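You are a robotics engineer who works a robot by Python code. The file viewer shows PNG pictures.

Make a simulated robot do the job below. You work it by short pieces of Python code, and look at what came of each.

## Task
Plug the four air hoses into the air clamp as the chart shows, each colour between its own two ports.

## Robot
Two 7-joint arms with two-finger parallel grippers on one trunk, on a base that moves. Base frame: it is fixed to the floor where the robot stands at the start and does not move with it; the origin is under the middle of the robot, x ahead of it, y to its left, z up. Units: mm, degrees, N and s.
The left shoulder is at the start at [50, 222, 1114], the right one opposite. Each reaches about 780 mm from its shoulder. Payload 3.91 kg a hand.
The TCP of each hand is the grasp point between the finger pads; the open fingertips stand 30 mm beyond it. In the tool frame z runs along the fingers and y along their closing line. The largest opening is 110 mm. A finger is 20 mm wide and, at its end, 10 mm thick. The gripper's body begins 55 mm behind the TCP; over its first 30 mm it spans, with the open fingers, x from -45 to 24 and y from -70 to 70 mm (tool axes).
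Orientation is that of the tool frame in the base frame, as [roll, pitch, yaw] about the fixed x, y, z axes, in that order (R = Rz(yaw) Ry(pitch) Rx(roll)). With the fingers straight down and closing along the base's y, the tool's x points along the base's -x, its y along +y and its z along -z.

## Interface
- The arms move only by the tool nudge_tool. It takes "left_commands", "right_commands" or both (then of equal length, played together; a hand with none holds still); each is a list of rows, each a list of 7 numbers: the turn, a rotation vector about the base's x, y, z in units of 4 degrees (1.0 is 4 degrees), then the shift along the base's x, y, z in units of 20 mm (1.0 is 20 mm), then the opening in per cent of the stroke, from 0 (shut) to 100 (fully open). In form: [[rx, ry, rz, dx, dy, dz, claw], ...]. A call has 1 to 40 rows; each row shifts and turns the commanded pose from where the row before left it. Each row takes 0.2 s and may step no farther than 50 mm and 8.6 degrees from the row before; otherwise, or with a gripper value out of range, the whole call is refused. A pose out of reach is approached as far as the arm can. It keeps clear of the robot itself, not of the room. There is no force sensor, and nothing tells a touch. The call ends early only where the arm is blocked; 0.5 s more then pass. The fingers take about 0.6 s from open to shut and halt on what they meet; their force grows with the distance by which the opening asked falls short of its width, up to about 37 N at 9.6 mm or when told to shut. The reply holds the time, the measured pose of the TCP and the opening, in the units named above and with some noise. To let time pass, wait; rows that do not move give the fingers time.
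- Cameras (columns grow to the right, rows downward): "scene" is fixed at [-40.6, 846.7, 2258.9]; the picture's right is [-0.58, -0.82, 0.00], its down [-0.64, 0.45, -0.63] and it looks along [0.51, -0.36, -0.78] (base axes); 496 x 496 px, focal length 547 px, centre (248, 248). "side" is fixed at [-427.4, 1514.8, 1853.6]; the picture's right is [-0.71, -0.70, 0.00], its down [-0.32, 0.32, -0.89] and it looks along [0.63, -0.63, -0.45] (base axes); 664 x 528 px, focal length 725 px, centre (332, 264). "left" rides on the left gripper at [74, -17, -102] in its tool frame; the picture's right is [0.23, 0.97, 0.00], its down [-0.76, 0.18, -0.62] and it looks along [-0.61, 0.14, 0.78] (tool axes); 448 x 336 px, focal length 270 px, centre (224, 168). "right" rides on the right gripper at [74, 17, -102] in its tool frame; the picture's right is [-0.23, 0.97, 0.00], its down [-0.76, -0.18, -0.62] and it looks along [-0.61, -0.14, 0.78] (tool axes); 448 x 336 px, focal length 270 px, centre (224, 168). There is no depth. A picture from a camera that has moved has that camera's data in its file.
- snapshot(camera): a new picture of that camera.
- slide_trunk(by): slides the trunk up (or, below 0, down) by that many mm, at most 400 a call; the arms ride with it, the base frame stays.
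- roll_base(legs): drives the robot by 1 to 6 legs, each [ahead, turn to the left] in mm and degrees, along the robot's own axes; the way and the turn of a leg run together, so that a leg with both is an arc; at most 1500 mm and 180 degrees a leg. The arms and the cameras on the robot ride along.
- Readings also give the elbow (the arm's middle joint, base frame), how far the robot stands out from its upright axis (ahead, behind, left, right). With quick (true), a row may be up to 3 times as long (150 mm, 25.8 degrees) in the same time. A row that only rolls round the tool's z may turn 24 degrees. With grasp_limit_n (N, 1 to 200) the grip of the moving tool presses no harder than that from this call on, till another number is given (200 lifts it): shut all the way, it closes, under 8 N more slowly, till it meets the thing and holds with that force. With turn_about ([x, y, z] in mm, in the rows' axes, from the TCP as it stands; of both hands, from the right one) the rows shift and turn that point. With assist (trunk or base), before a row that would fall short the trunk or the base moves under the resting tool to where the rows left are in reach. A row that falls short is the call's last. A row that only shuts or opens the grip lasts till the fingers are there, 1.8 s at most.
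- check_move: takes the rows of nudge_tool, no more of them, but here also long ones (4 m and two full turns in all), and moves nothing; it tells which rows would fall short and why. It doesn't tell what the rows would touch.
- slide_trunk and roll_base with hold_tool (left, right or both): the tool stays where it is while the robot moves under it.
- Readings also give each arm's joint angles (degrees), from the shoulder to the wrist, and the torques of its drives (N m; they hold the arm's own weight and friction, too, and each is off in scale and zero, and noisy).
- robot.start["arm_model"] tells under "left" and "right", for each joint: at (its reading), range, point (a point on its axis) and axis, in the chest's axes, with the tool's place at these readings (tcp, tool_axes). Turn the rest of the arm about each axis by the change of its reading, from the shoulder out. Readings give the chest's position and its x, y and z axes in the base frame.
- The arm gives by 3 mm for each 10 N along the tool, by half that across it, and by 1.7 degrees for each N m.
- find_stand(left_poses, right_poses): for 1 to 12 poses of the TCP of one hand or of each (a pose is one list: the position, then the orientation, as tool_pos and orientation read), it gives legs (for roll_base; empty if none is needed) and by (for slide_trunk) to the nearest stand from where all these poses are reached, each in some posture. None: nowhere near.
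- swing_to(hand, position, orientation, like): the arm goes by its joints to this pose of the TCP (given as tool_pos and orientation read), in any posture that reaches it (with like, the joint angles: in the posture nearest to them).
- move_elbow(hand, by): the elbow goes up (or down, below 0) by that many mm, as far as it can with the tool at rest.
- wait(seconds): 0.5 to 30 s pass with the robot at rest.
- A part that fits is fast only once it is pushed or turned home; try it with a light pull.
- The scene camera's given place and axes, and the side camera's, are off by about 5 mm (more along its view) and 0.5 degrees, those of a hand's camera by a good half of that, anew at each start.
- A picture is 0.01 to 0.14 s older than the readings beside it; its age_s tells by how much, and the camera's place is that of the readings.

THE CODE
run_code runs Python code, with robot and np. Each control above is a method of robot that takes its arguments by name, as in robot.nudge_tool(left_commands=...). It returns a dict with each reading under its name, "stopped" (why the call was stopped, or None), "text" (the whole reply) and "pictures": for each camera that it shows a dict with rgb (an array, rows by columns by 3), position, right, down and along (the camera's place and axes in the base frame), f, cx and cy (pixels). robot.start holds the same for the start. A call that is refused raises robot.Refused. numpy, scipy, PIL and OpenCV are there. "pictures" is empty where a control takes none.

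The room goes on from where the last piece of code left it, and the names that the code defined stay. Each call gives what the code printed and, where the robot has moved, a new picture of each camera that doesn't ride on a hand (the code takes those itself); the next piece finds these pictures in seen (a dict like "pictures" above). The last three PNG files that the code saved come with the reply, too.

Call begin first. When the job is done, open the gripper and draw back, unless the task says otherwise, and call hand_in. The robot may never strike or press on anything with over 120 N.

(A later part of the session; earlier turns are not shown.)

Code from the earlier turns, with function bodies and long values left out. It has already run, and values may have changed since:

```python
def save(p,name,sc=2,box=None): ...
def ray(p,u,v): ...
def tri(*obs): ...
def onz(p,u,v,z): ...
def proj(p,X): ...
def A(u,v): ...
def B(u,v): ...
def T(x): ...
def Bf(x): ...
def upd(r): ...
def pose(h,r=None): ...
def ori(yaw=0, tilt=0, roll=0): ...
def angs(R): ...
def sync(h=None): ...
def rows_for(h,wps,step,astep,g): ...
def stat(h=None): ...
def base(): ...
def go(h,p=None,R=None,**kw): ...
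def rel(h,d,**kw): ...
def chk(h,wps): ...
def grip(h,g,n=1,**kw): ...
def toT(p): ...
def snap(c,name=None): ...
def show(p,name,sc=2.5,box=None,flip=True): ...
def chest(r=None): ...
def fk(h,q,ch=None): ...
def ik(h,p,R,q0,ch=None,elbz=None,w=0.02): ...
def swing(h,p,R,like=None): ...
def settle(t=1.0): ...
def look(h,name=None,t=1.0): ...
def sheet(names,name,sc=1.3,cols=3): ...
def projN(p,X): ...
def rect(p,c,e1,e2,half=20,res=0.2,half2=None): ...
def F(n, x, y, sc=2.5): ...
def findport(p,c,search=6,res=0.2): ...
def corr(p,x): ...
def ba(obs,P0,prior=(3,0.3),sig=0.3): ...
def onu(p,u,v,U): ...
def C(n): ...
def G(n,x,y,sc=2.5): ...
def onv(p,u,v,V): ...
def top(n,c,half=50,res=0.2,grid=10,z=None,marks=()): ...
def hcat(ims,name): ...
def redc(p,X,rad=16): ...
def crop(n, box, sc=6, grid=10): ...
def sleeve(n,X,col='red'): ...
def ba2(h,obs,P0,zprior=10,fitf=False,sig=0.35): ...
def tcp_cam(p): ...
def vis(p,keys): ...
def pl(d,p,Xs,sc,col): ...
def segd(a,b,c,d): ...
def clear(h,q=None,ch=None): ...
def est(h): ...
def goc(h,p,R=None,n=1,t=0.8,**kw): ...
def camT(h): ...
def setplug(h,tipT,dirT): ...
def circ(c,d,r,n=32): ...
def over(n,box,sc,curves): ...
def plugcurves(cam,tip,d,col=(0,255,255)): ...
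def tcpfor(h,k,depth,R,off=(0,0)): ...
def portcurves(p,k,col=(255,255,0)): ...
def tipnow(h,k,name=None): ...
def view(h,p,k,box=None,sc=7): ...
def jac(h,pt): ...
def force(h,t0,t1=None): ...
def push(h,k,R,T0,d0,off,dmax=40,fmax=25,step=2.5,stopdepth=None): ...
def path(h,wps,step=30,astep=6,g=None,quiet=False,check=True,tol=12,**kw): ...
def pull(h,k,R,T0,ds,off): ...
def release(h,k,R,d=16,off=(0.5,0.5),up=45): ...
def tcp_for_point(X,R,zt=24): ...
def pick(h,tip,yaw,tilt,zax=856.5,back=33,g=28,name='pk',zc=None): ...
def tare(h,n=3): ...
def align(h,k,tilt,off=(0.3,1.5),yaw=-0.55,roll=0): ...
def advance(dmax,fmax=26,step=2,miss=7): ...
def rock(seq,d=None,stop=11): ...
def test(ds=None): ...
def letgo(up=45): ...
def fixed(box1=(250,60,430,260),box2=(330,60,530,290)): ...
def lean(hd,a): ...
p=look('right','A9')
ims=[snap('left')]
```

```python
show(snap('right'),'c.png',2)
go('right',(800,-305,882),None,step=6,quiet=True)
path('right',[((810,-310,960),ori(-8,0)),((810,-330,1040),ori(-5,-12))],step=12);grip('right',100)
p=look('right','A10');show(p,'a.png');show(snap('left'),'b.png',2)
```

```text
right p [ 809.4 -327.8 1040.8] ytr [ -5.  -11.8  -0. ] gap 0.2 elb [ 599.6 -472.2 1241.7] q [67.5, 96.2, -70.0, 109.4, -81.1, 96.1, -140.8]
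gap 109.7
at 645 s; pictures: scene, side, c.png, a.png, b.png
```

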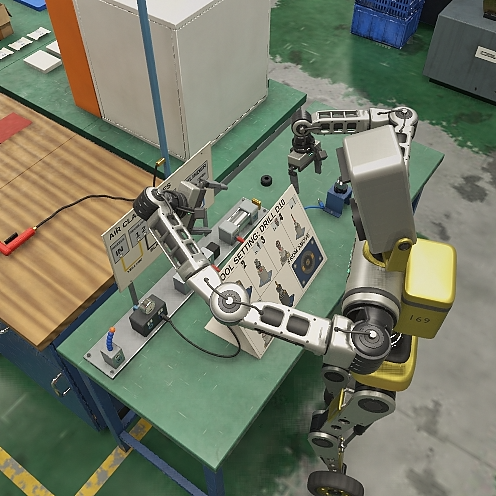

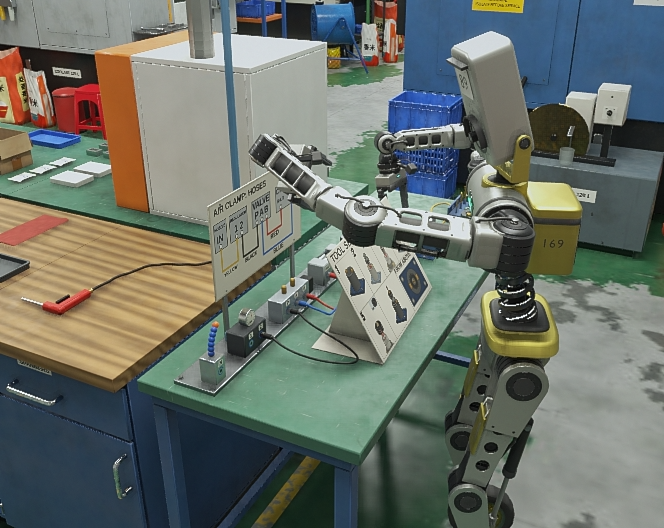

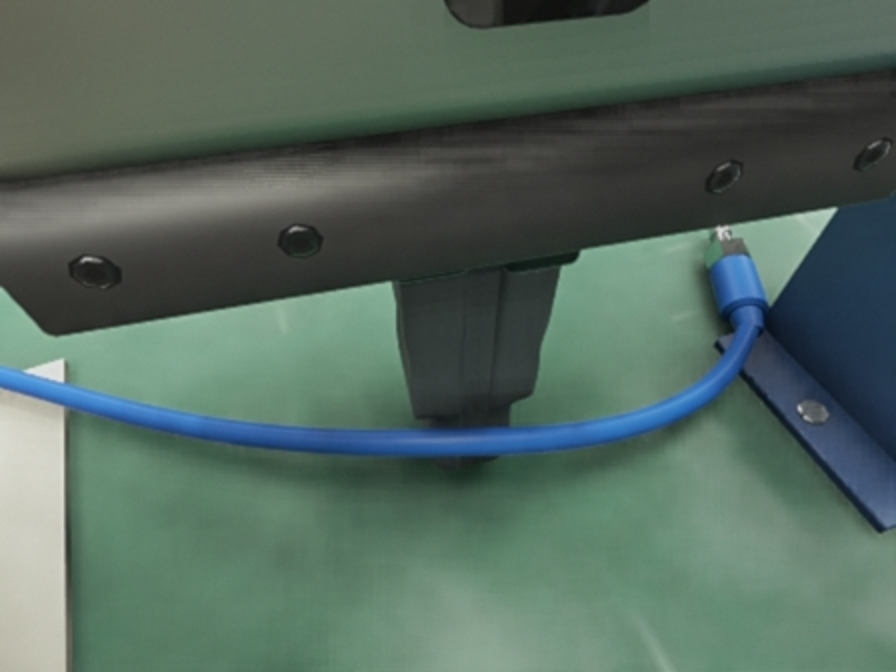

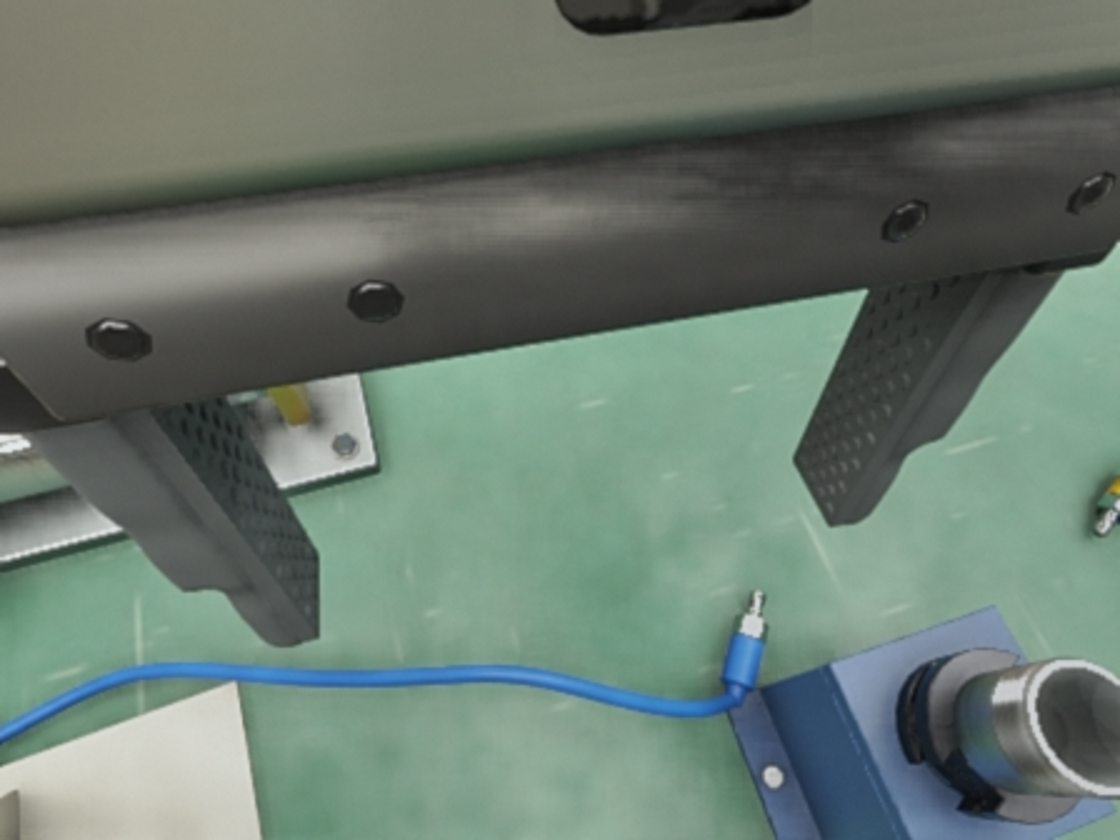

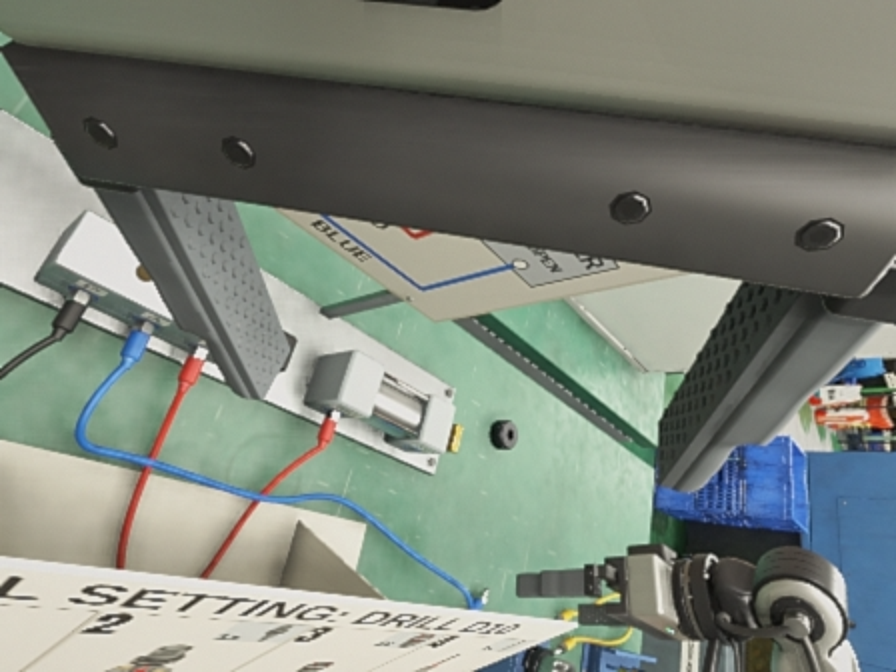

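```python
top('A10',(790,-340,856),110,0.28,grid=20).save('b.png')
path('right',[((790,-340,990),ori(-90,-3))],g=30,step=15,astep=5);print(clear('right'))
p=look('right','A11');show(p,'a.png');top('A11',(790,-380,856),70,0.2,grid=10).save('c.png')
```

```text
right p [ 789.2 -338.6  989.9] ytr [-90.3  -2.9   0.1] gap 32.6 elb [ 550.5 -487.3 1261.9] q [65.6, 106.7, -81.3, 119.5, -88.8, 72.1, -56.6]
(157, 307, 139)
at 651 s; pictures: scene, side, b.png, a.png, c.png
```

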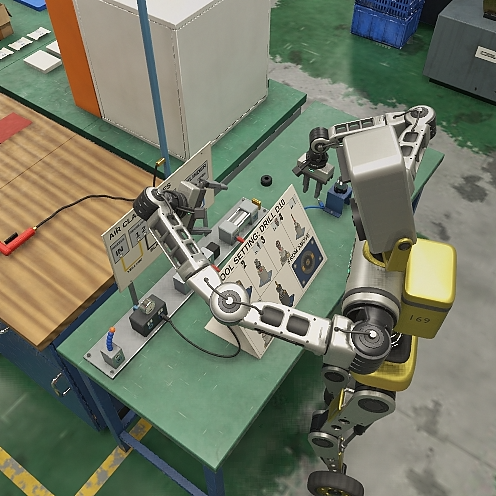

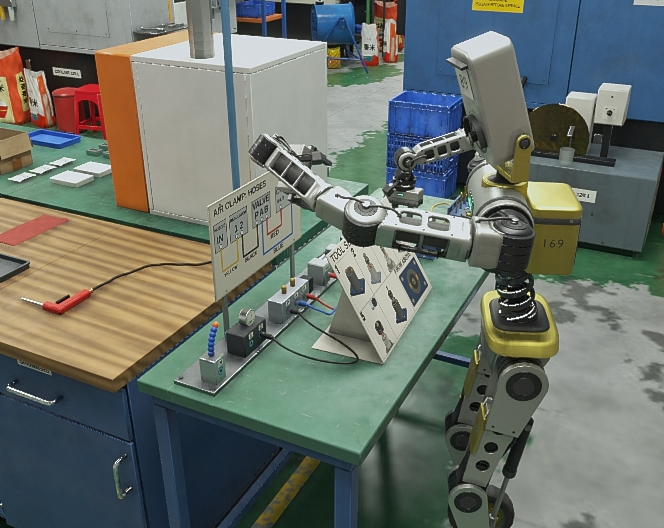

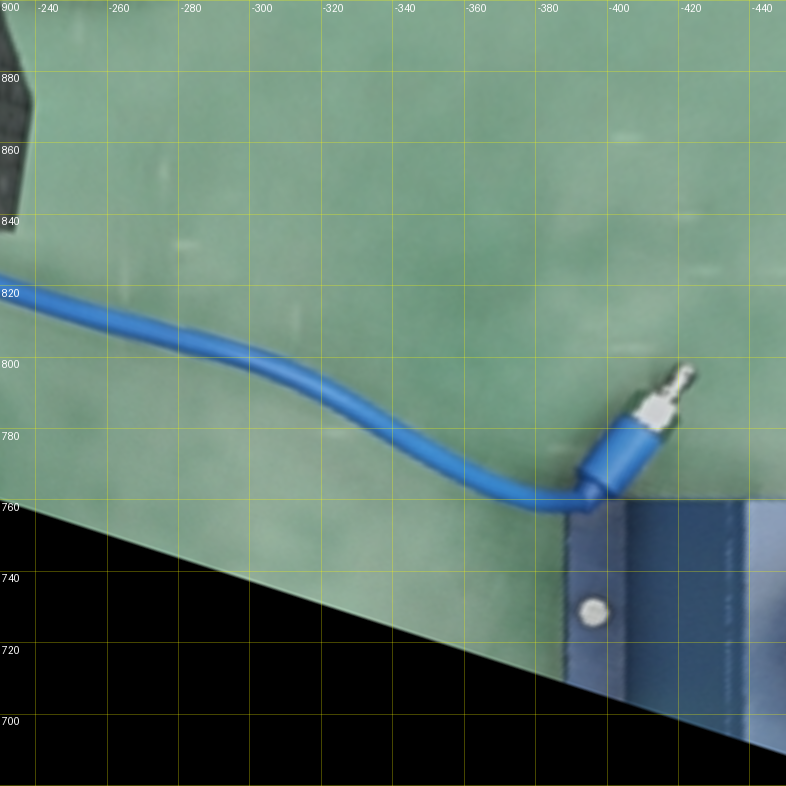

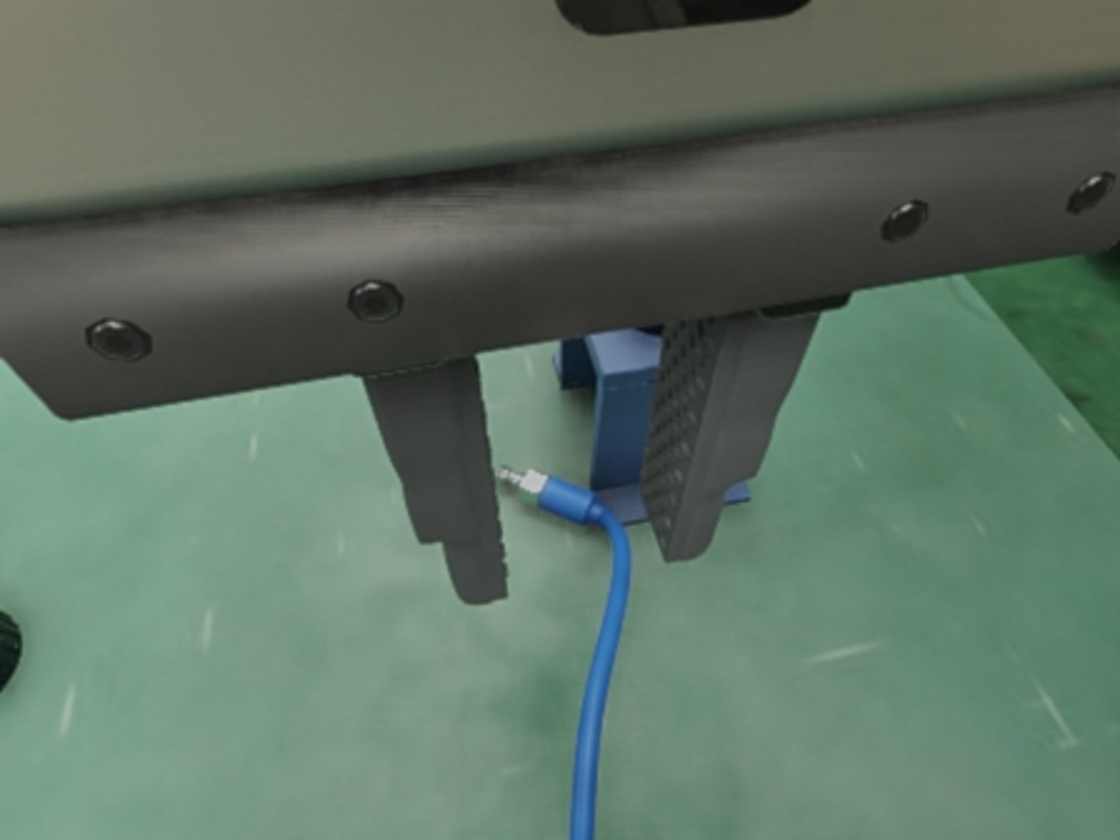

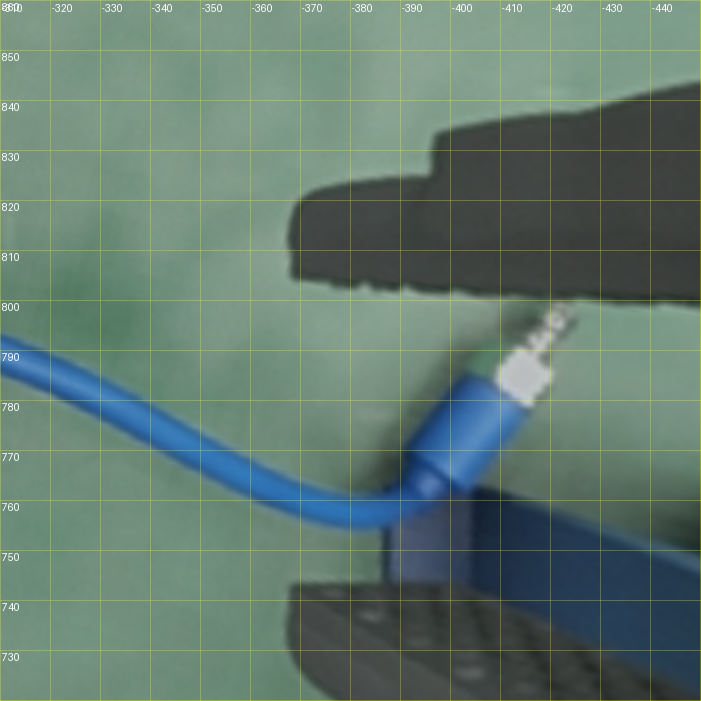

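```python
path('right',[((776,-336,935),ori(-116,0))],g=35,step=15,astep=5)
goc('right',(776,-336,890),ori(-116,0),step=10);print(clear('right'));ims=[snap('right')]
grip('right',0,grasp_limit_n=12);settle(.5);ims.append(snap('right'))
go('right',(832,-330,888),ori(-110,0),step=6);settle(.5)
grip('right',35,grasp_limit_n=200);settle(1)
path('right',[((832,-330,950),ori(-110,0)),((830,-370,970),ori(-60,-5))],step=12)
p=look('right','A12');ims+=[p,snap('left')];sheet(ims,'a.png',1.5,2);top('A12',(830,-390,856.5),70,0.2,grid=10).save('c.png')
```

```text
right p [ 775.  -335.5  934.5] ytr [-116.5    0.1    0.2] gap 38.7 elb [ 564.1 -483.8 1255.7] q [59.8, 103.6, -87.5, 120.9, -98.7, 63.5, -23.5]
right p [ 776.9 -335.2  890.4] ytr [-115.9    0.2    0.2] gap 38.7 elb [ 588.3 -479.1 1244.2] q [55.8, 98.9, -91.6, 116.8, -103.1, 56.4, -21.8]
(134, 298, 134)
gap 5.8
right p [ 832.7 -328.   889. ] ytr [-109.9    0.2    0. ] gap 5.8 elb [ 622.7 -465.4 1221.7] q [57.5, 90.3, -87.4, 105.5, -98.6, 61.5, -32.4]
gap 38.5
right p [ 831.3 -369.1  970.5] ytr [-59.7  -4.6   0. ] gap 38.5 elb [ 580.1 -477.  1248.3] q [60.5, 100.1, -78.6, 104.1, -84.4, 72.2, -96.9]
at 668 s; pictures: scene, side, a.png, c.png
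```

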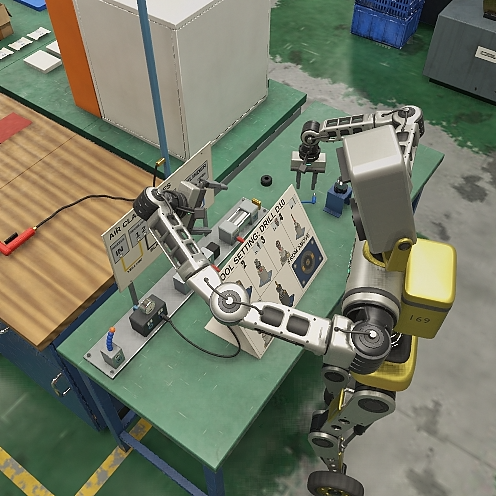

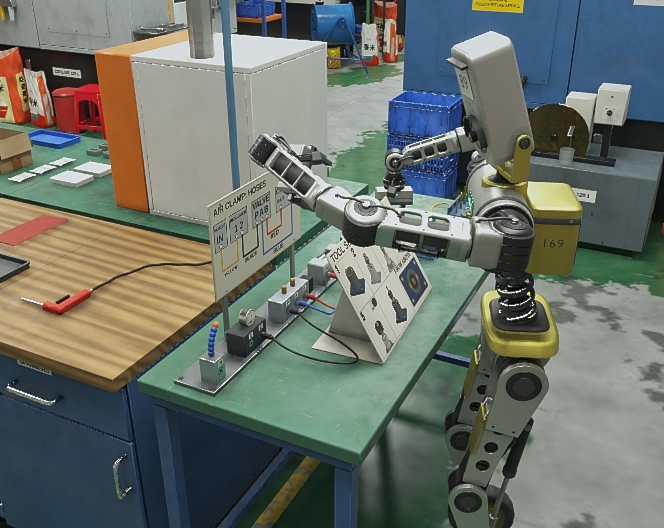

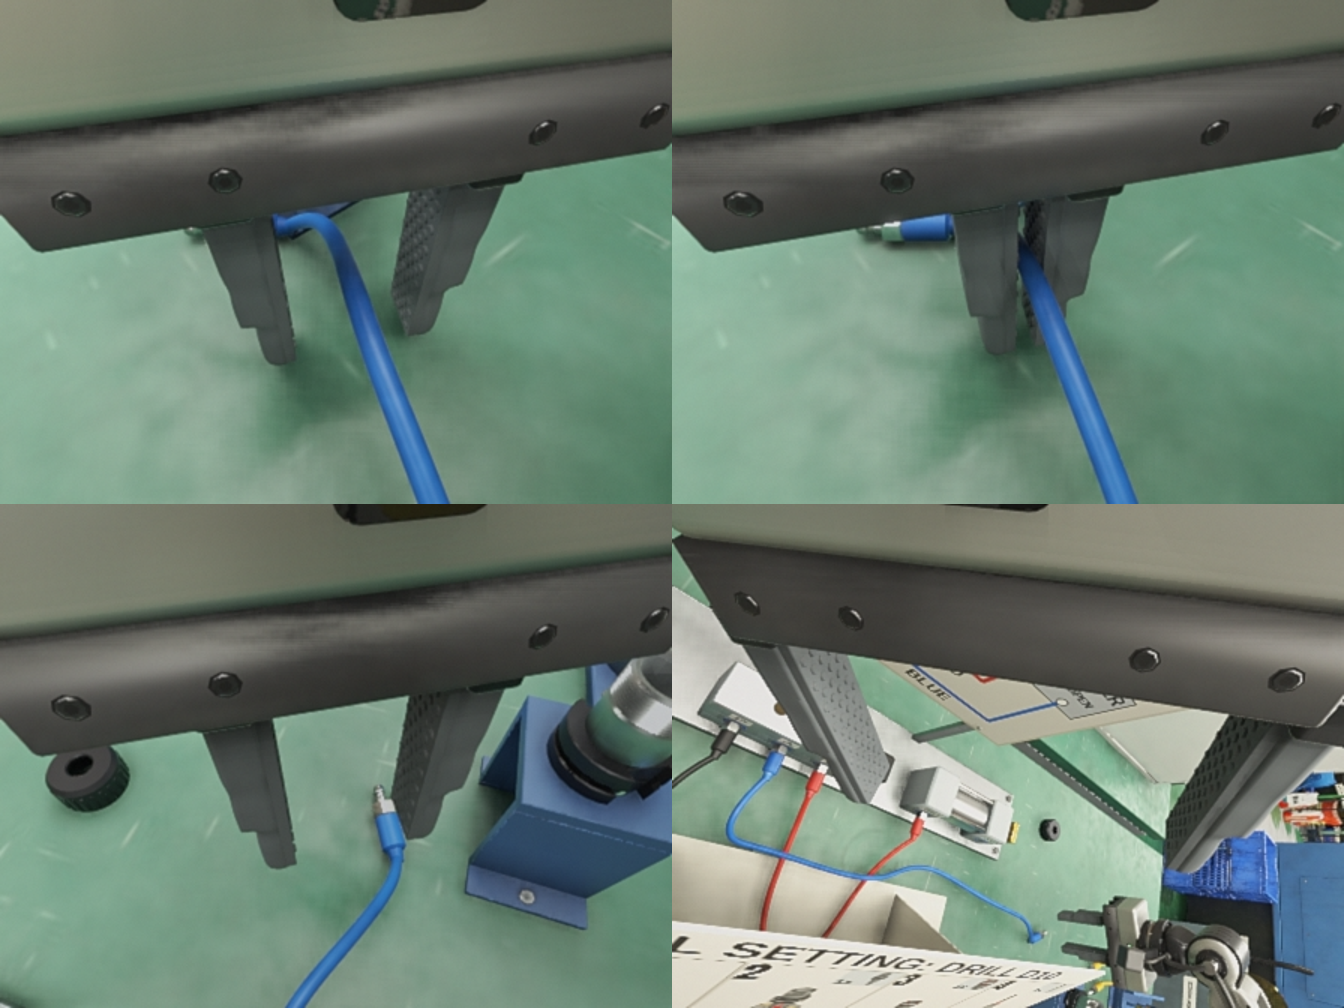

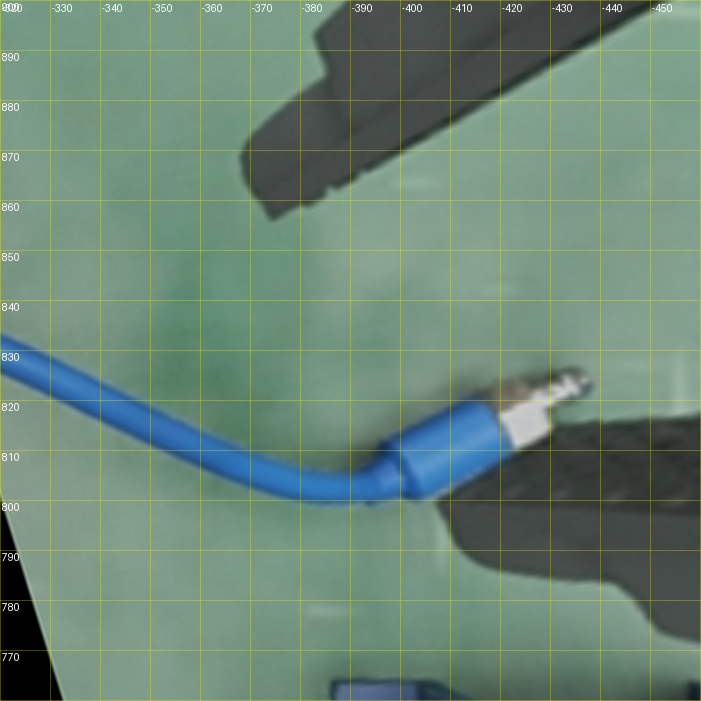

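```python
path('right',[((815,-338,940),ori(-114,0))],g=35,step=15,astep=5)
goc('right',(815,-338,887),ori(-114,0),step=10);ims=[snap('right')]
grip('right',0,grasp_limit_n=12);settle(.5);ims.append(snap('right'))
go('right',(872,-328,885),ori(-100,0),step=6);settle(.5)
grip('right',35,grasp_limit_n=200);settle(1)
path('right',[((872,-328,950),ori(-100,0)),((860,-390,945),ori(-60,-5))],step=12)
p=look('right','A13');ims+=[p,snap('left')];sheet(ims,'a.png',1.5,2);top('A13',(860,-400,856.5),55,0.16,grid=10).save('c.png')
```

```text
right p [ 815.8 -336.2  942.1] ytr [-113.9   -0.     0. ] gap 38.5 elb [ 589.6 -476.4 1243.9] q [58.5, 98.4, -81.3, 113.1, -94.9, 67.6, -29.8]
right p [ 815.3 -339.3  887.5] ytr [-113.9    0.1    0.2] gap 38.5 elb [ 607.8 -472.1 1226.3] q [53.5, 93.7, -85.7, 108.3, -98.8, 58.9, -28.7]
gap 5.0
right p [ 873.4 -327.6  885.9] ytr [-100.1   -0.    -0.6] gap 5.4 elb [ 648.1 -453.3 1204.9] q [55.6, 84.3, -82.0, 95.8, -96.0, 64.6, -46.9]
gap 38.4
right p [ 859.4 -389.3  947. ] ytr [-60.1  -4.8  -0.3] gap 38.4 elb [ 605.7 -472.2 1236.8] q [57.0, 94.8, -77.2, 93.5, -83.5, 71.0, -102.5]
at 685 s; pictures: scene, side, a.png, c.png
```

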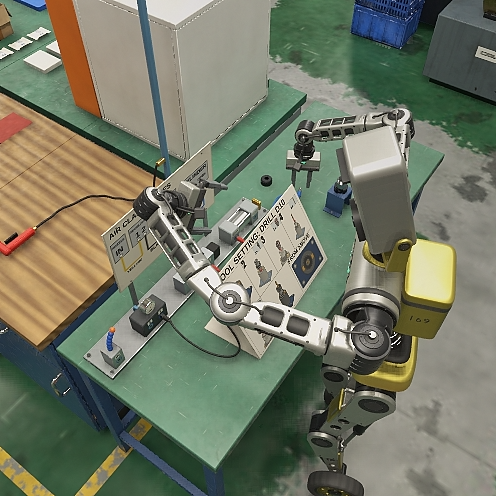

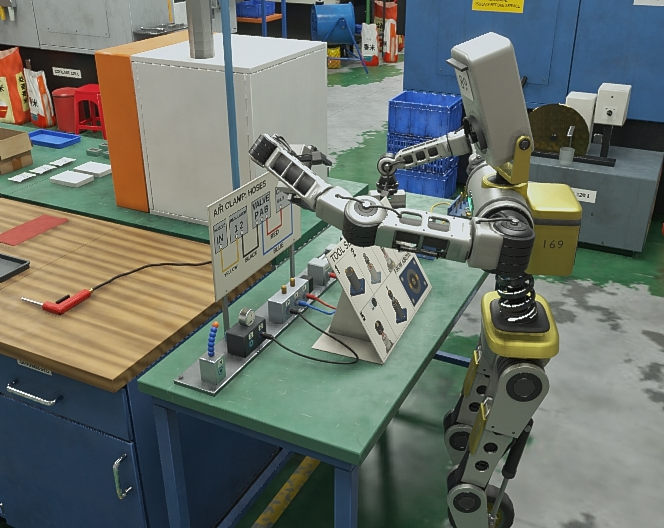

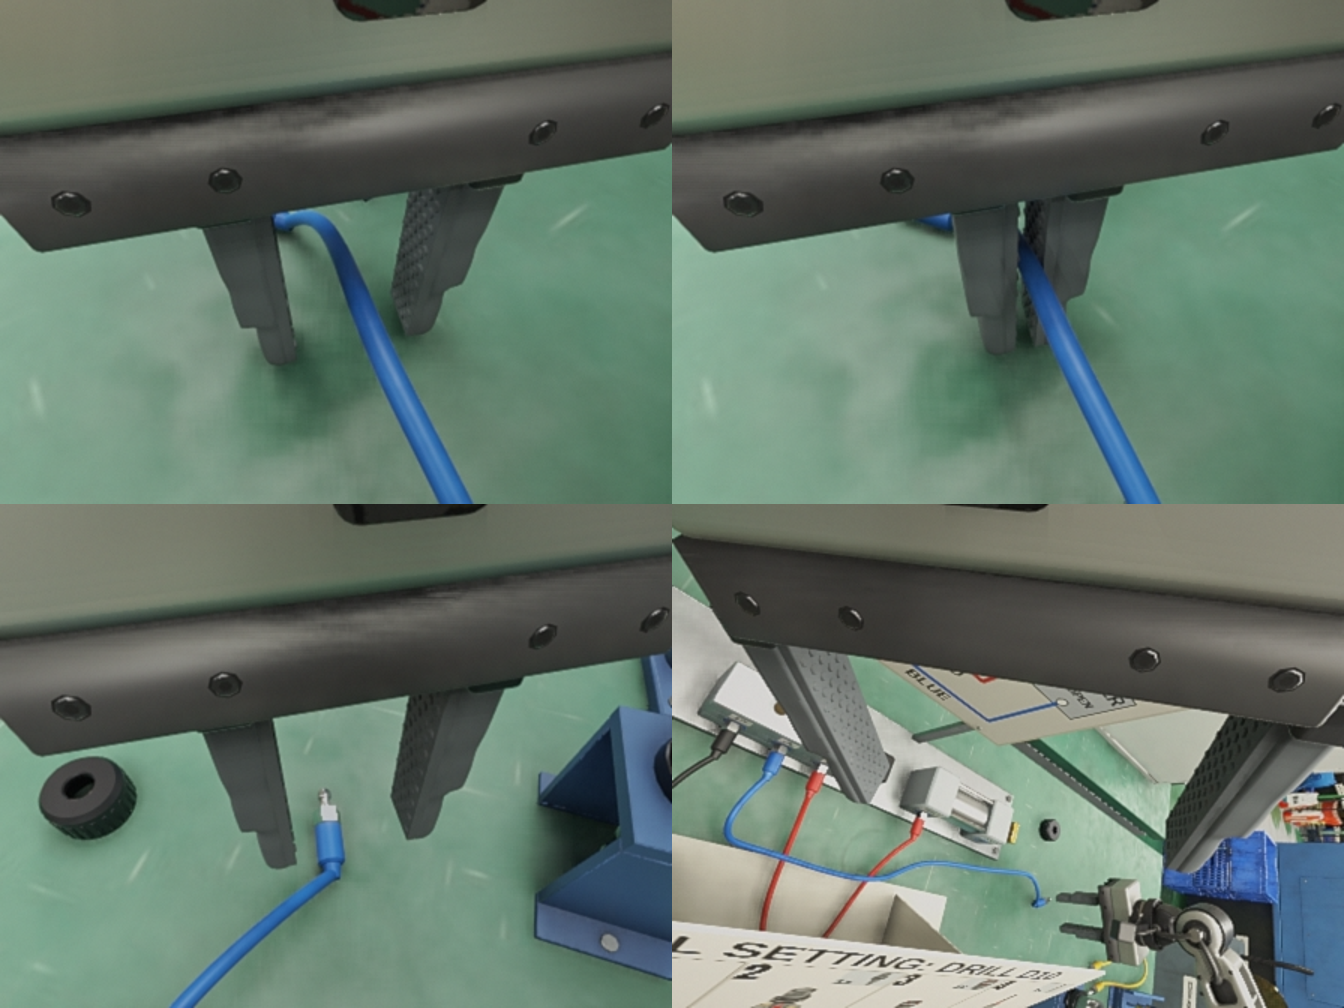

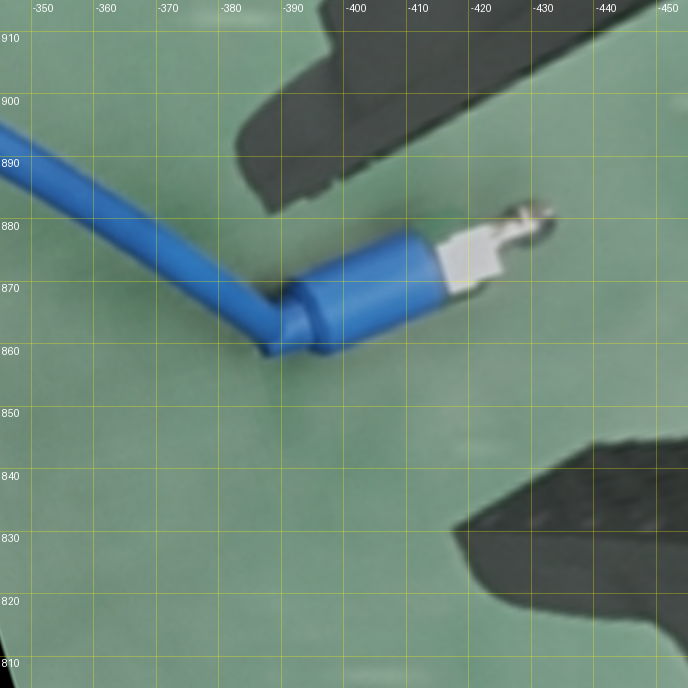

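```python
go('right',(868,-403,915),ori(-67,-7),g=28,step=10,quiet=True)
pick('right',(880.5,-434),-67,-7,back=32)
ims=[]
for pp,o in [((880,-370,925),(-30,-5.5)),((885,-320,925),(5,-5.5))]:
    go('right',pp,ori(*o),step=8,astep=4);ims+=[look('left',t=.5),snap('right')]
sheet(ims,'b.png',1.5,2)
```

```text
right p [ 869.6 -407.   894.7] ytr [-67.   -7.3   0.1] gap 30.7 elb [ 626.2 -467.2 1218.6] q [52.6, 89.7, -80.7, 82.8, -78.3, 63.5, -104.2]
(232, 279, 240)
right p [ 870.7 -409.   882.2] ytr [-66.8  -6.6  -0.2] gap 30.7 elb [ 631.7 -463.6 1210.8] q [51.4, 88.2, -81.4, 81.1, -78.8, 61.9, -104.4]
(232, 276, 243)
gap 13.3
(array([-30.5,   0. ,  21.9]), array([-1. ,  0. , -0.1]))
right p [ 880.1 -371.   924. ] ytr [-30.1  -5.3  -0.1] gap 13.3 elb [ 636.1 -459.8 1211.3] q [54.9, 87.0, -74.7, 88.0, -86.9, 73.6, -129.9]
right p [ 884.6 -320.2  925.6] ytr [ 5.  -5.2 -0.1] gap 13.3 elb [ 656.7 -446.8 1196.9] q [55.9, 81.5, -72.9, 92.8, -93.5, 78.4, -153.8]
at 701 s; pictures: scene, side, a.png, b.png
```

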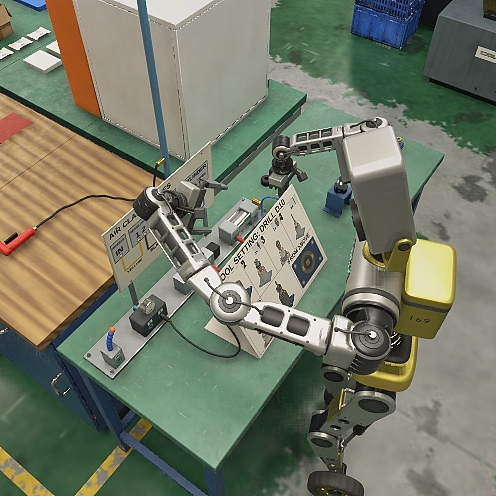

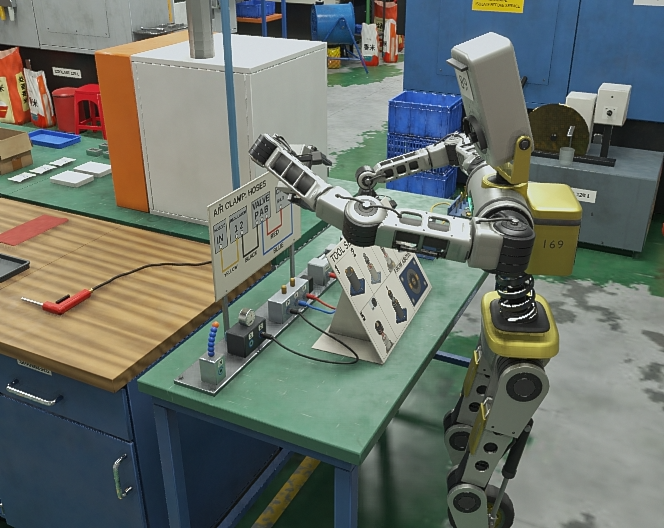

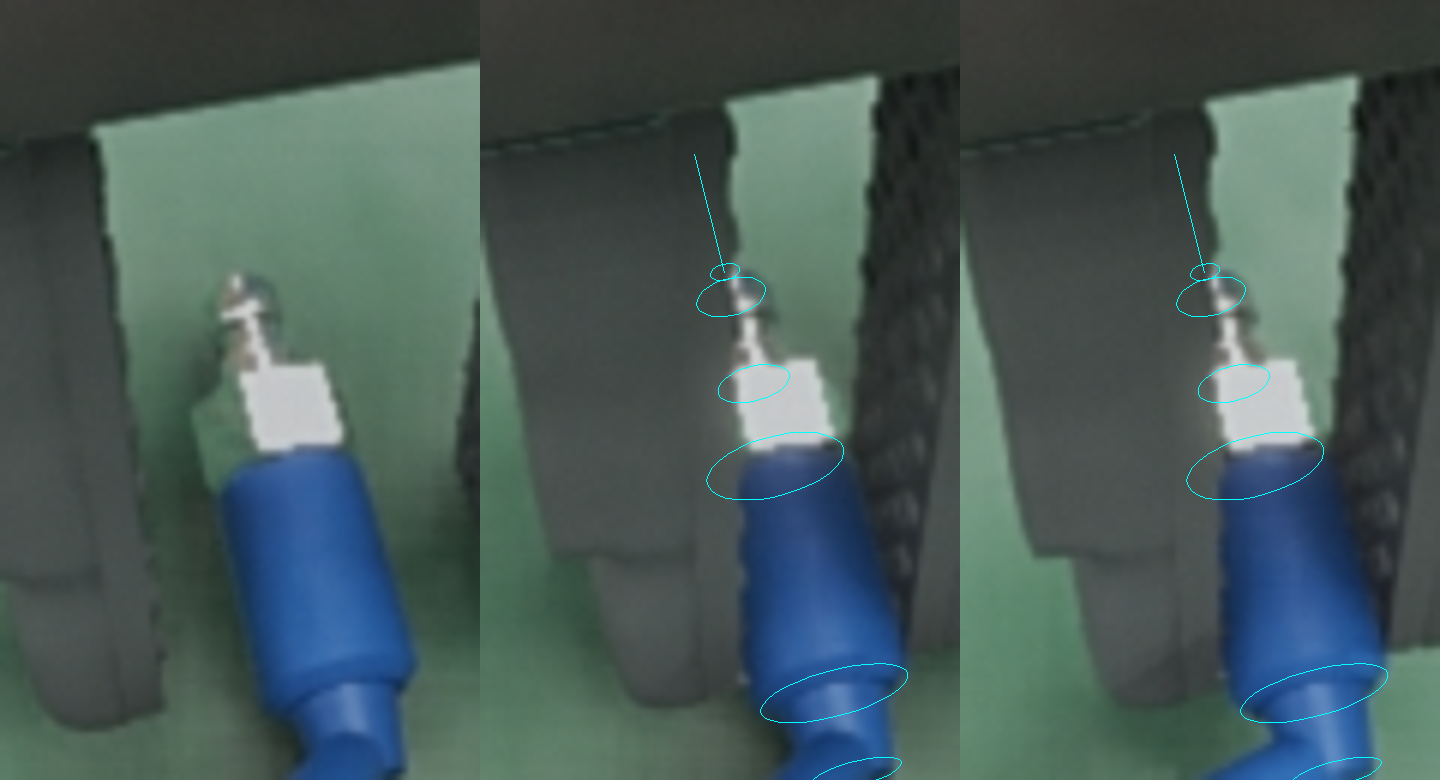

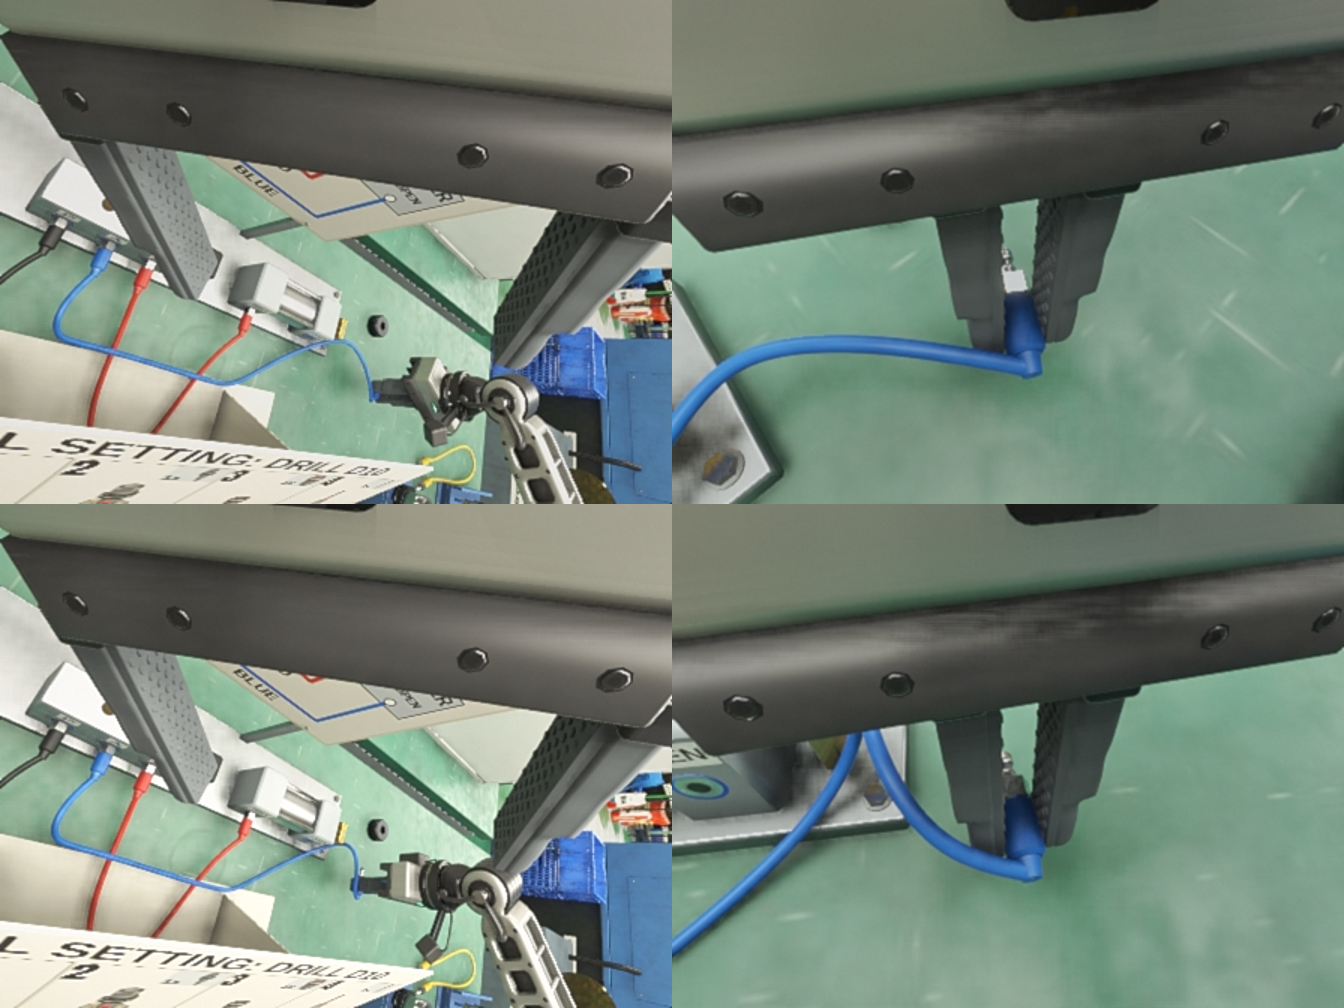

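```python
ims=[]
path('right',[((870,-350,960),ori(-20,-5)),((880,-310,1050),ori(-20,-5))],step=10,quiet=True);ims+=[look('left',t=.5)]
r=upd(robot.move_elbow(hand='right',by=60));stat('right')
go('right',(885,-200,1060),ori(-20,-5),step=10);ims+=[look('left',t=.5)];print(clear('right'))
go('right',(890,-110,1055),ori(-20,-5),step=10);ims+=[look('left',t=.5)];print(clear('right'))
sheet(ims+[snap('right')],'b.png',1.5,2)
```

```text
right p [ 878.8 -310.4 1048.9] ytr [-19.9  -4.7  -0.1] gap 13.3 elb [ 642.7 -455.  1239.6] q [124.7, 85.8, -125.0, 99.3, -84.0, 92.2, -126.9]
right p [ 886.6 -201.1 1060.7] ytr [-20.   -4.8  -0.1] gap 13.3 elb [ 703.2 -413.4 1278.2] q [119.5, 70.0, -122.8, 102.5, -77.1, 85.0, -110.9]
(164, 255, 97)
right p [ 889.8 -110.4 1055.9] ytr [-20.1  -4.8  -0.1] gap 13.3 elb [ 749.8 -351.2 1295.4] q [113.4, 55.2, -118.9, 99.5, -73.7, 79.8, -100.7]
(160, 225, 106)
at 714 s; pictures: scene, side, b.png
```

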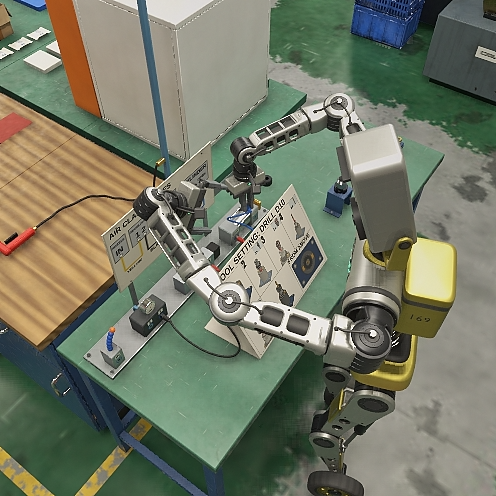

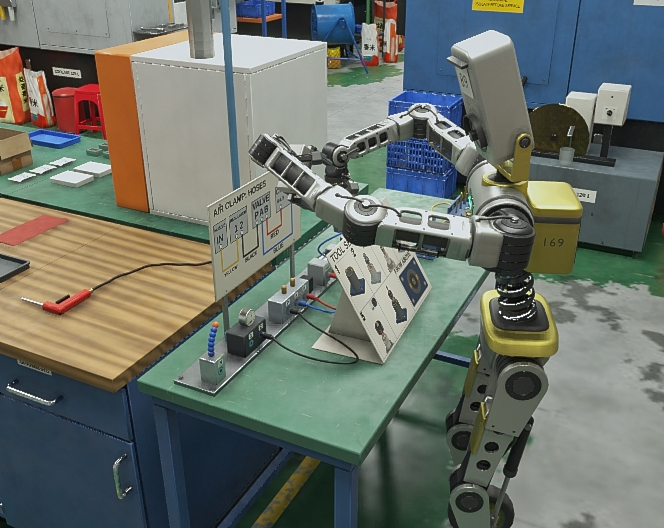

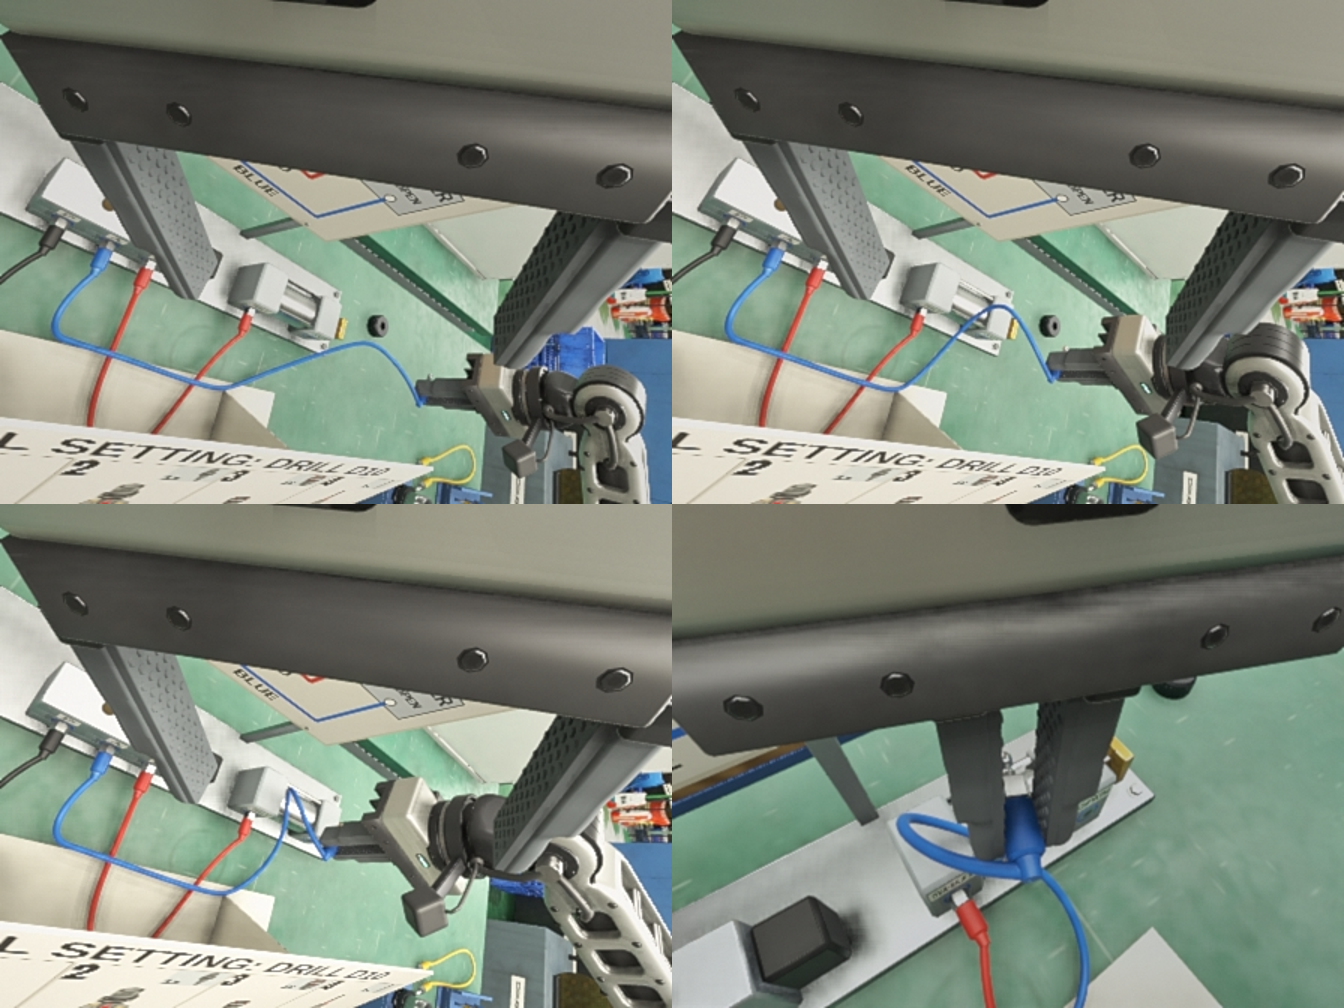

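```python
path('left',[((840,330,1200),ori(3,-16,-38))],step=20)
ims=[]
r=upd(robot.move_elbow(hand='right',by=40))
go('right',(890,-20,1045),ori(-30,-5),step=10);ims+=[look('left',t=.5),snap('right')];print(clear('right'))
go('right',(892,70,1030),ori(-45,-5),step=10);ims+=[look('left',t=.5),snap('right')];print(clear('right'))
sheet(ims,'b.png',1.5,2)
```

```text
Traceback (most recent call last):
  File "code104", line 2, in <module>
    path('left',[((840,330,1200),ori(3,-16,-38))],step=20)
    ~~~~^^^^^^^^^^^^^^^^^^^^^^^^^^^^^^^^^^^^^^^^^^^^^^^^^^
  File "code41", line 8, in path
    if 'every row is in reach' not in c['text']: raise RuntimeError(c['text'])
                                                 ^^^^^^^^^^^^^^^^^^^^^^^^^^^^^
RuntimeError: left hand would fall short: row 10, 11, 12 (row 10: joint 6, 7 at its end (1 is at the shoulder); short by 10.0 mm and 1.0 degrees; no clear posture reaches the last pose from here; it does with the base 100.0 mm ahead and 0.0 to the left; it does with the tool turned by [26.0, -11.0, 8.0] degrees about the base axes; with assist the robot looks for a place from which the rows are in reach)
at 714 s; pictures: scene, side
```

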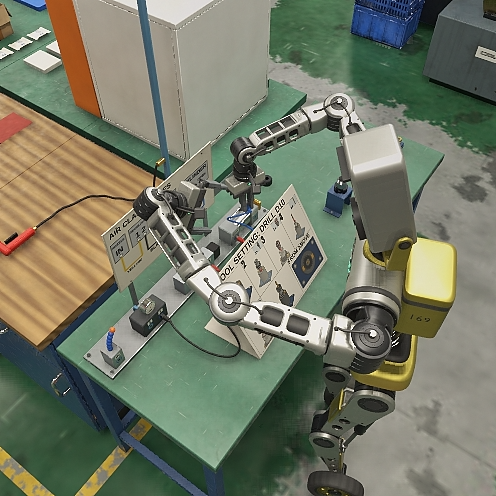

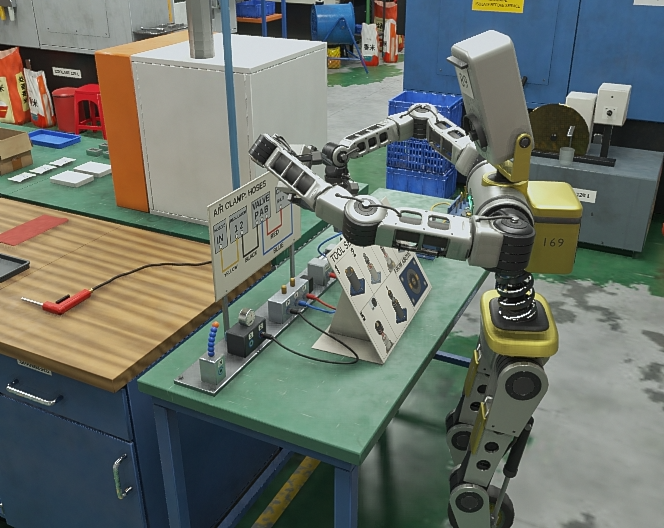

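```python
path('left',[((835,280,1210),ori(8,-12,-38))],step=20)
ims=[]
r=upd(robot.move_elbow(hand='right',by=40))
go('right',(890,-20,1040),ori(-30,-5),step=10);ims+=[look('left',t=.5),snap('right')];print(clear('right'))
go('right',(892,60,1010),ori(-45,-5),step=10);ims+=[look('left',t=.5),snap('right')];print(clear('right'))
sheet(ims,'b.png',1.5,2)
```

```text
left p [ 835.   279.4 1211.6] ytr [  8.  -12.1 -38.3] gap 110.2 elb [ 585.   403.  1266.3] q [95.4, 20.7, -70.4, 47.5, -59.0, 108.3, -156.7]
right p [ 890.8  -20.3 1040.5] ytr [-30.1  -4.9  -0. ] gap 13.3 elb [ 779.5 -273.9 1314.8] q [112.0, 38.5, -122.8, 92.8, -67.6, 70.9, -84.7]
(161, 204, 110)
right p [ 893.7   59.9 1008.8] ytr [-45.1  -4.8  -0.2] gap 13.3 elb [ 793.4 -199.5 1298. ] q [105.3, 24.5, -121.4, 81.8, -66.6, 66.6, -66.7]
(143, 179, 117)
at 723 s; pictures: scene, side, b.png
```

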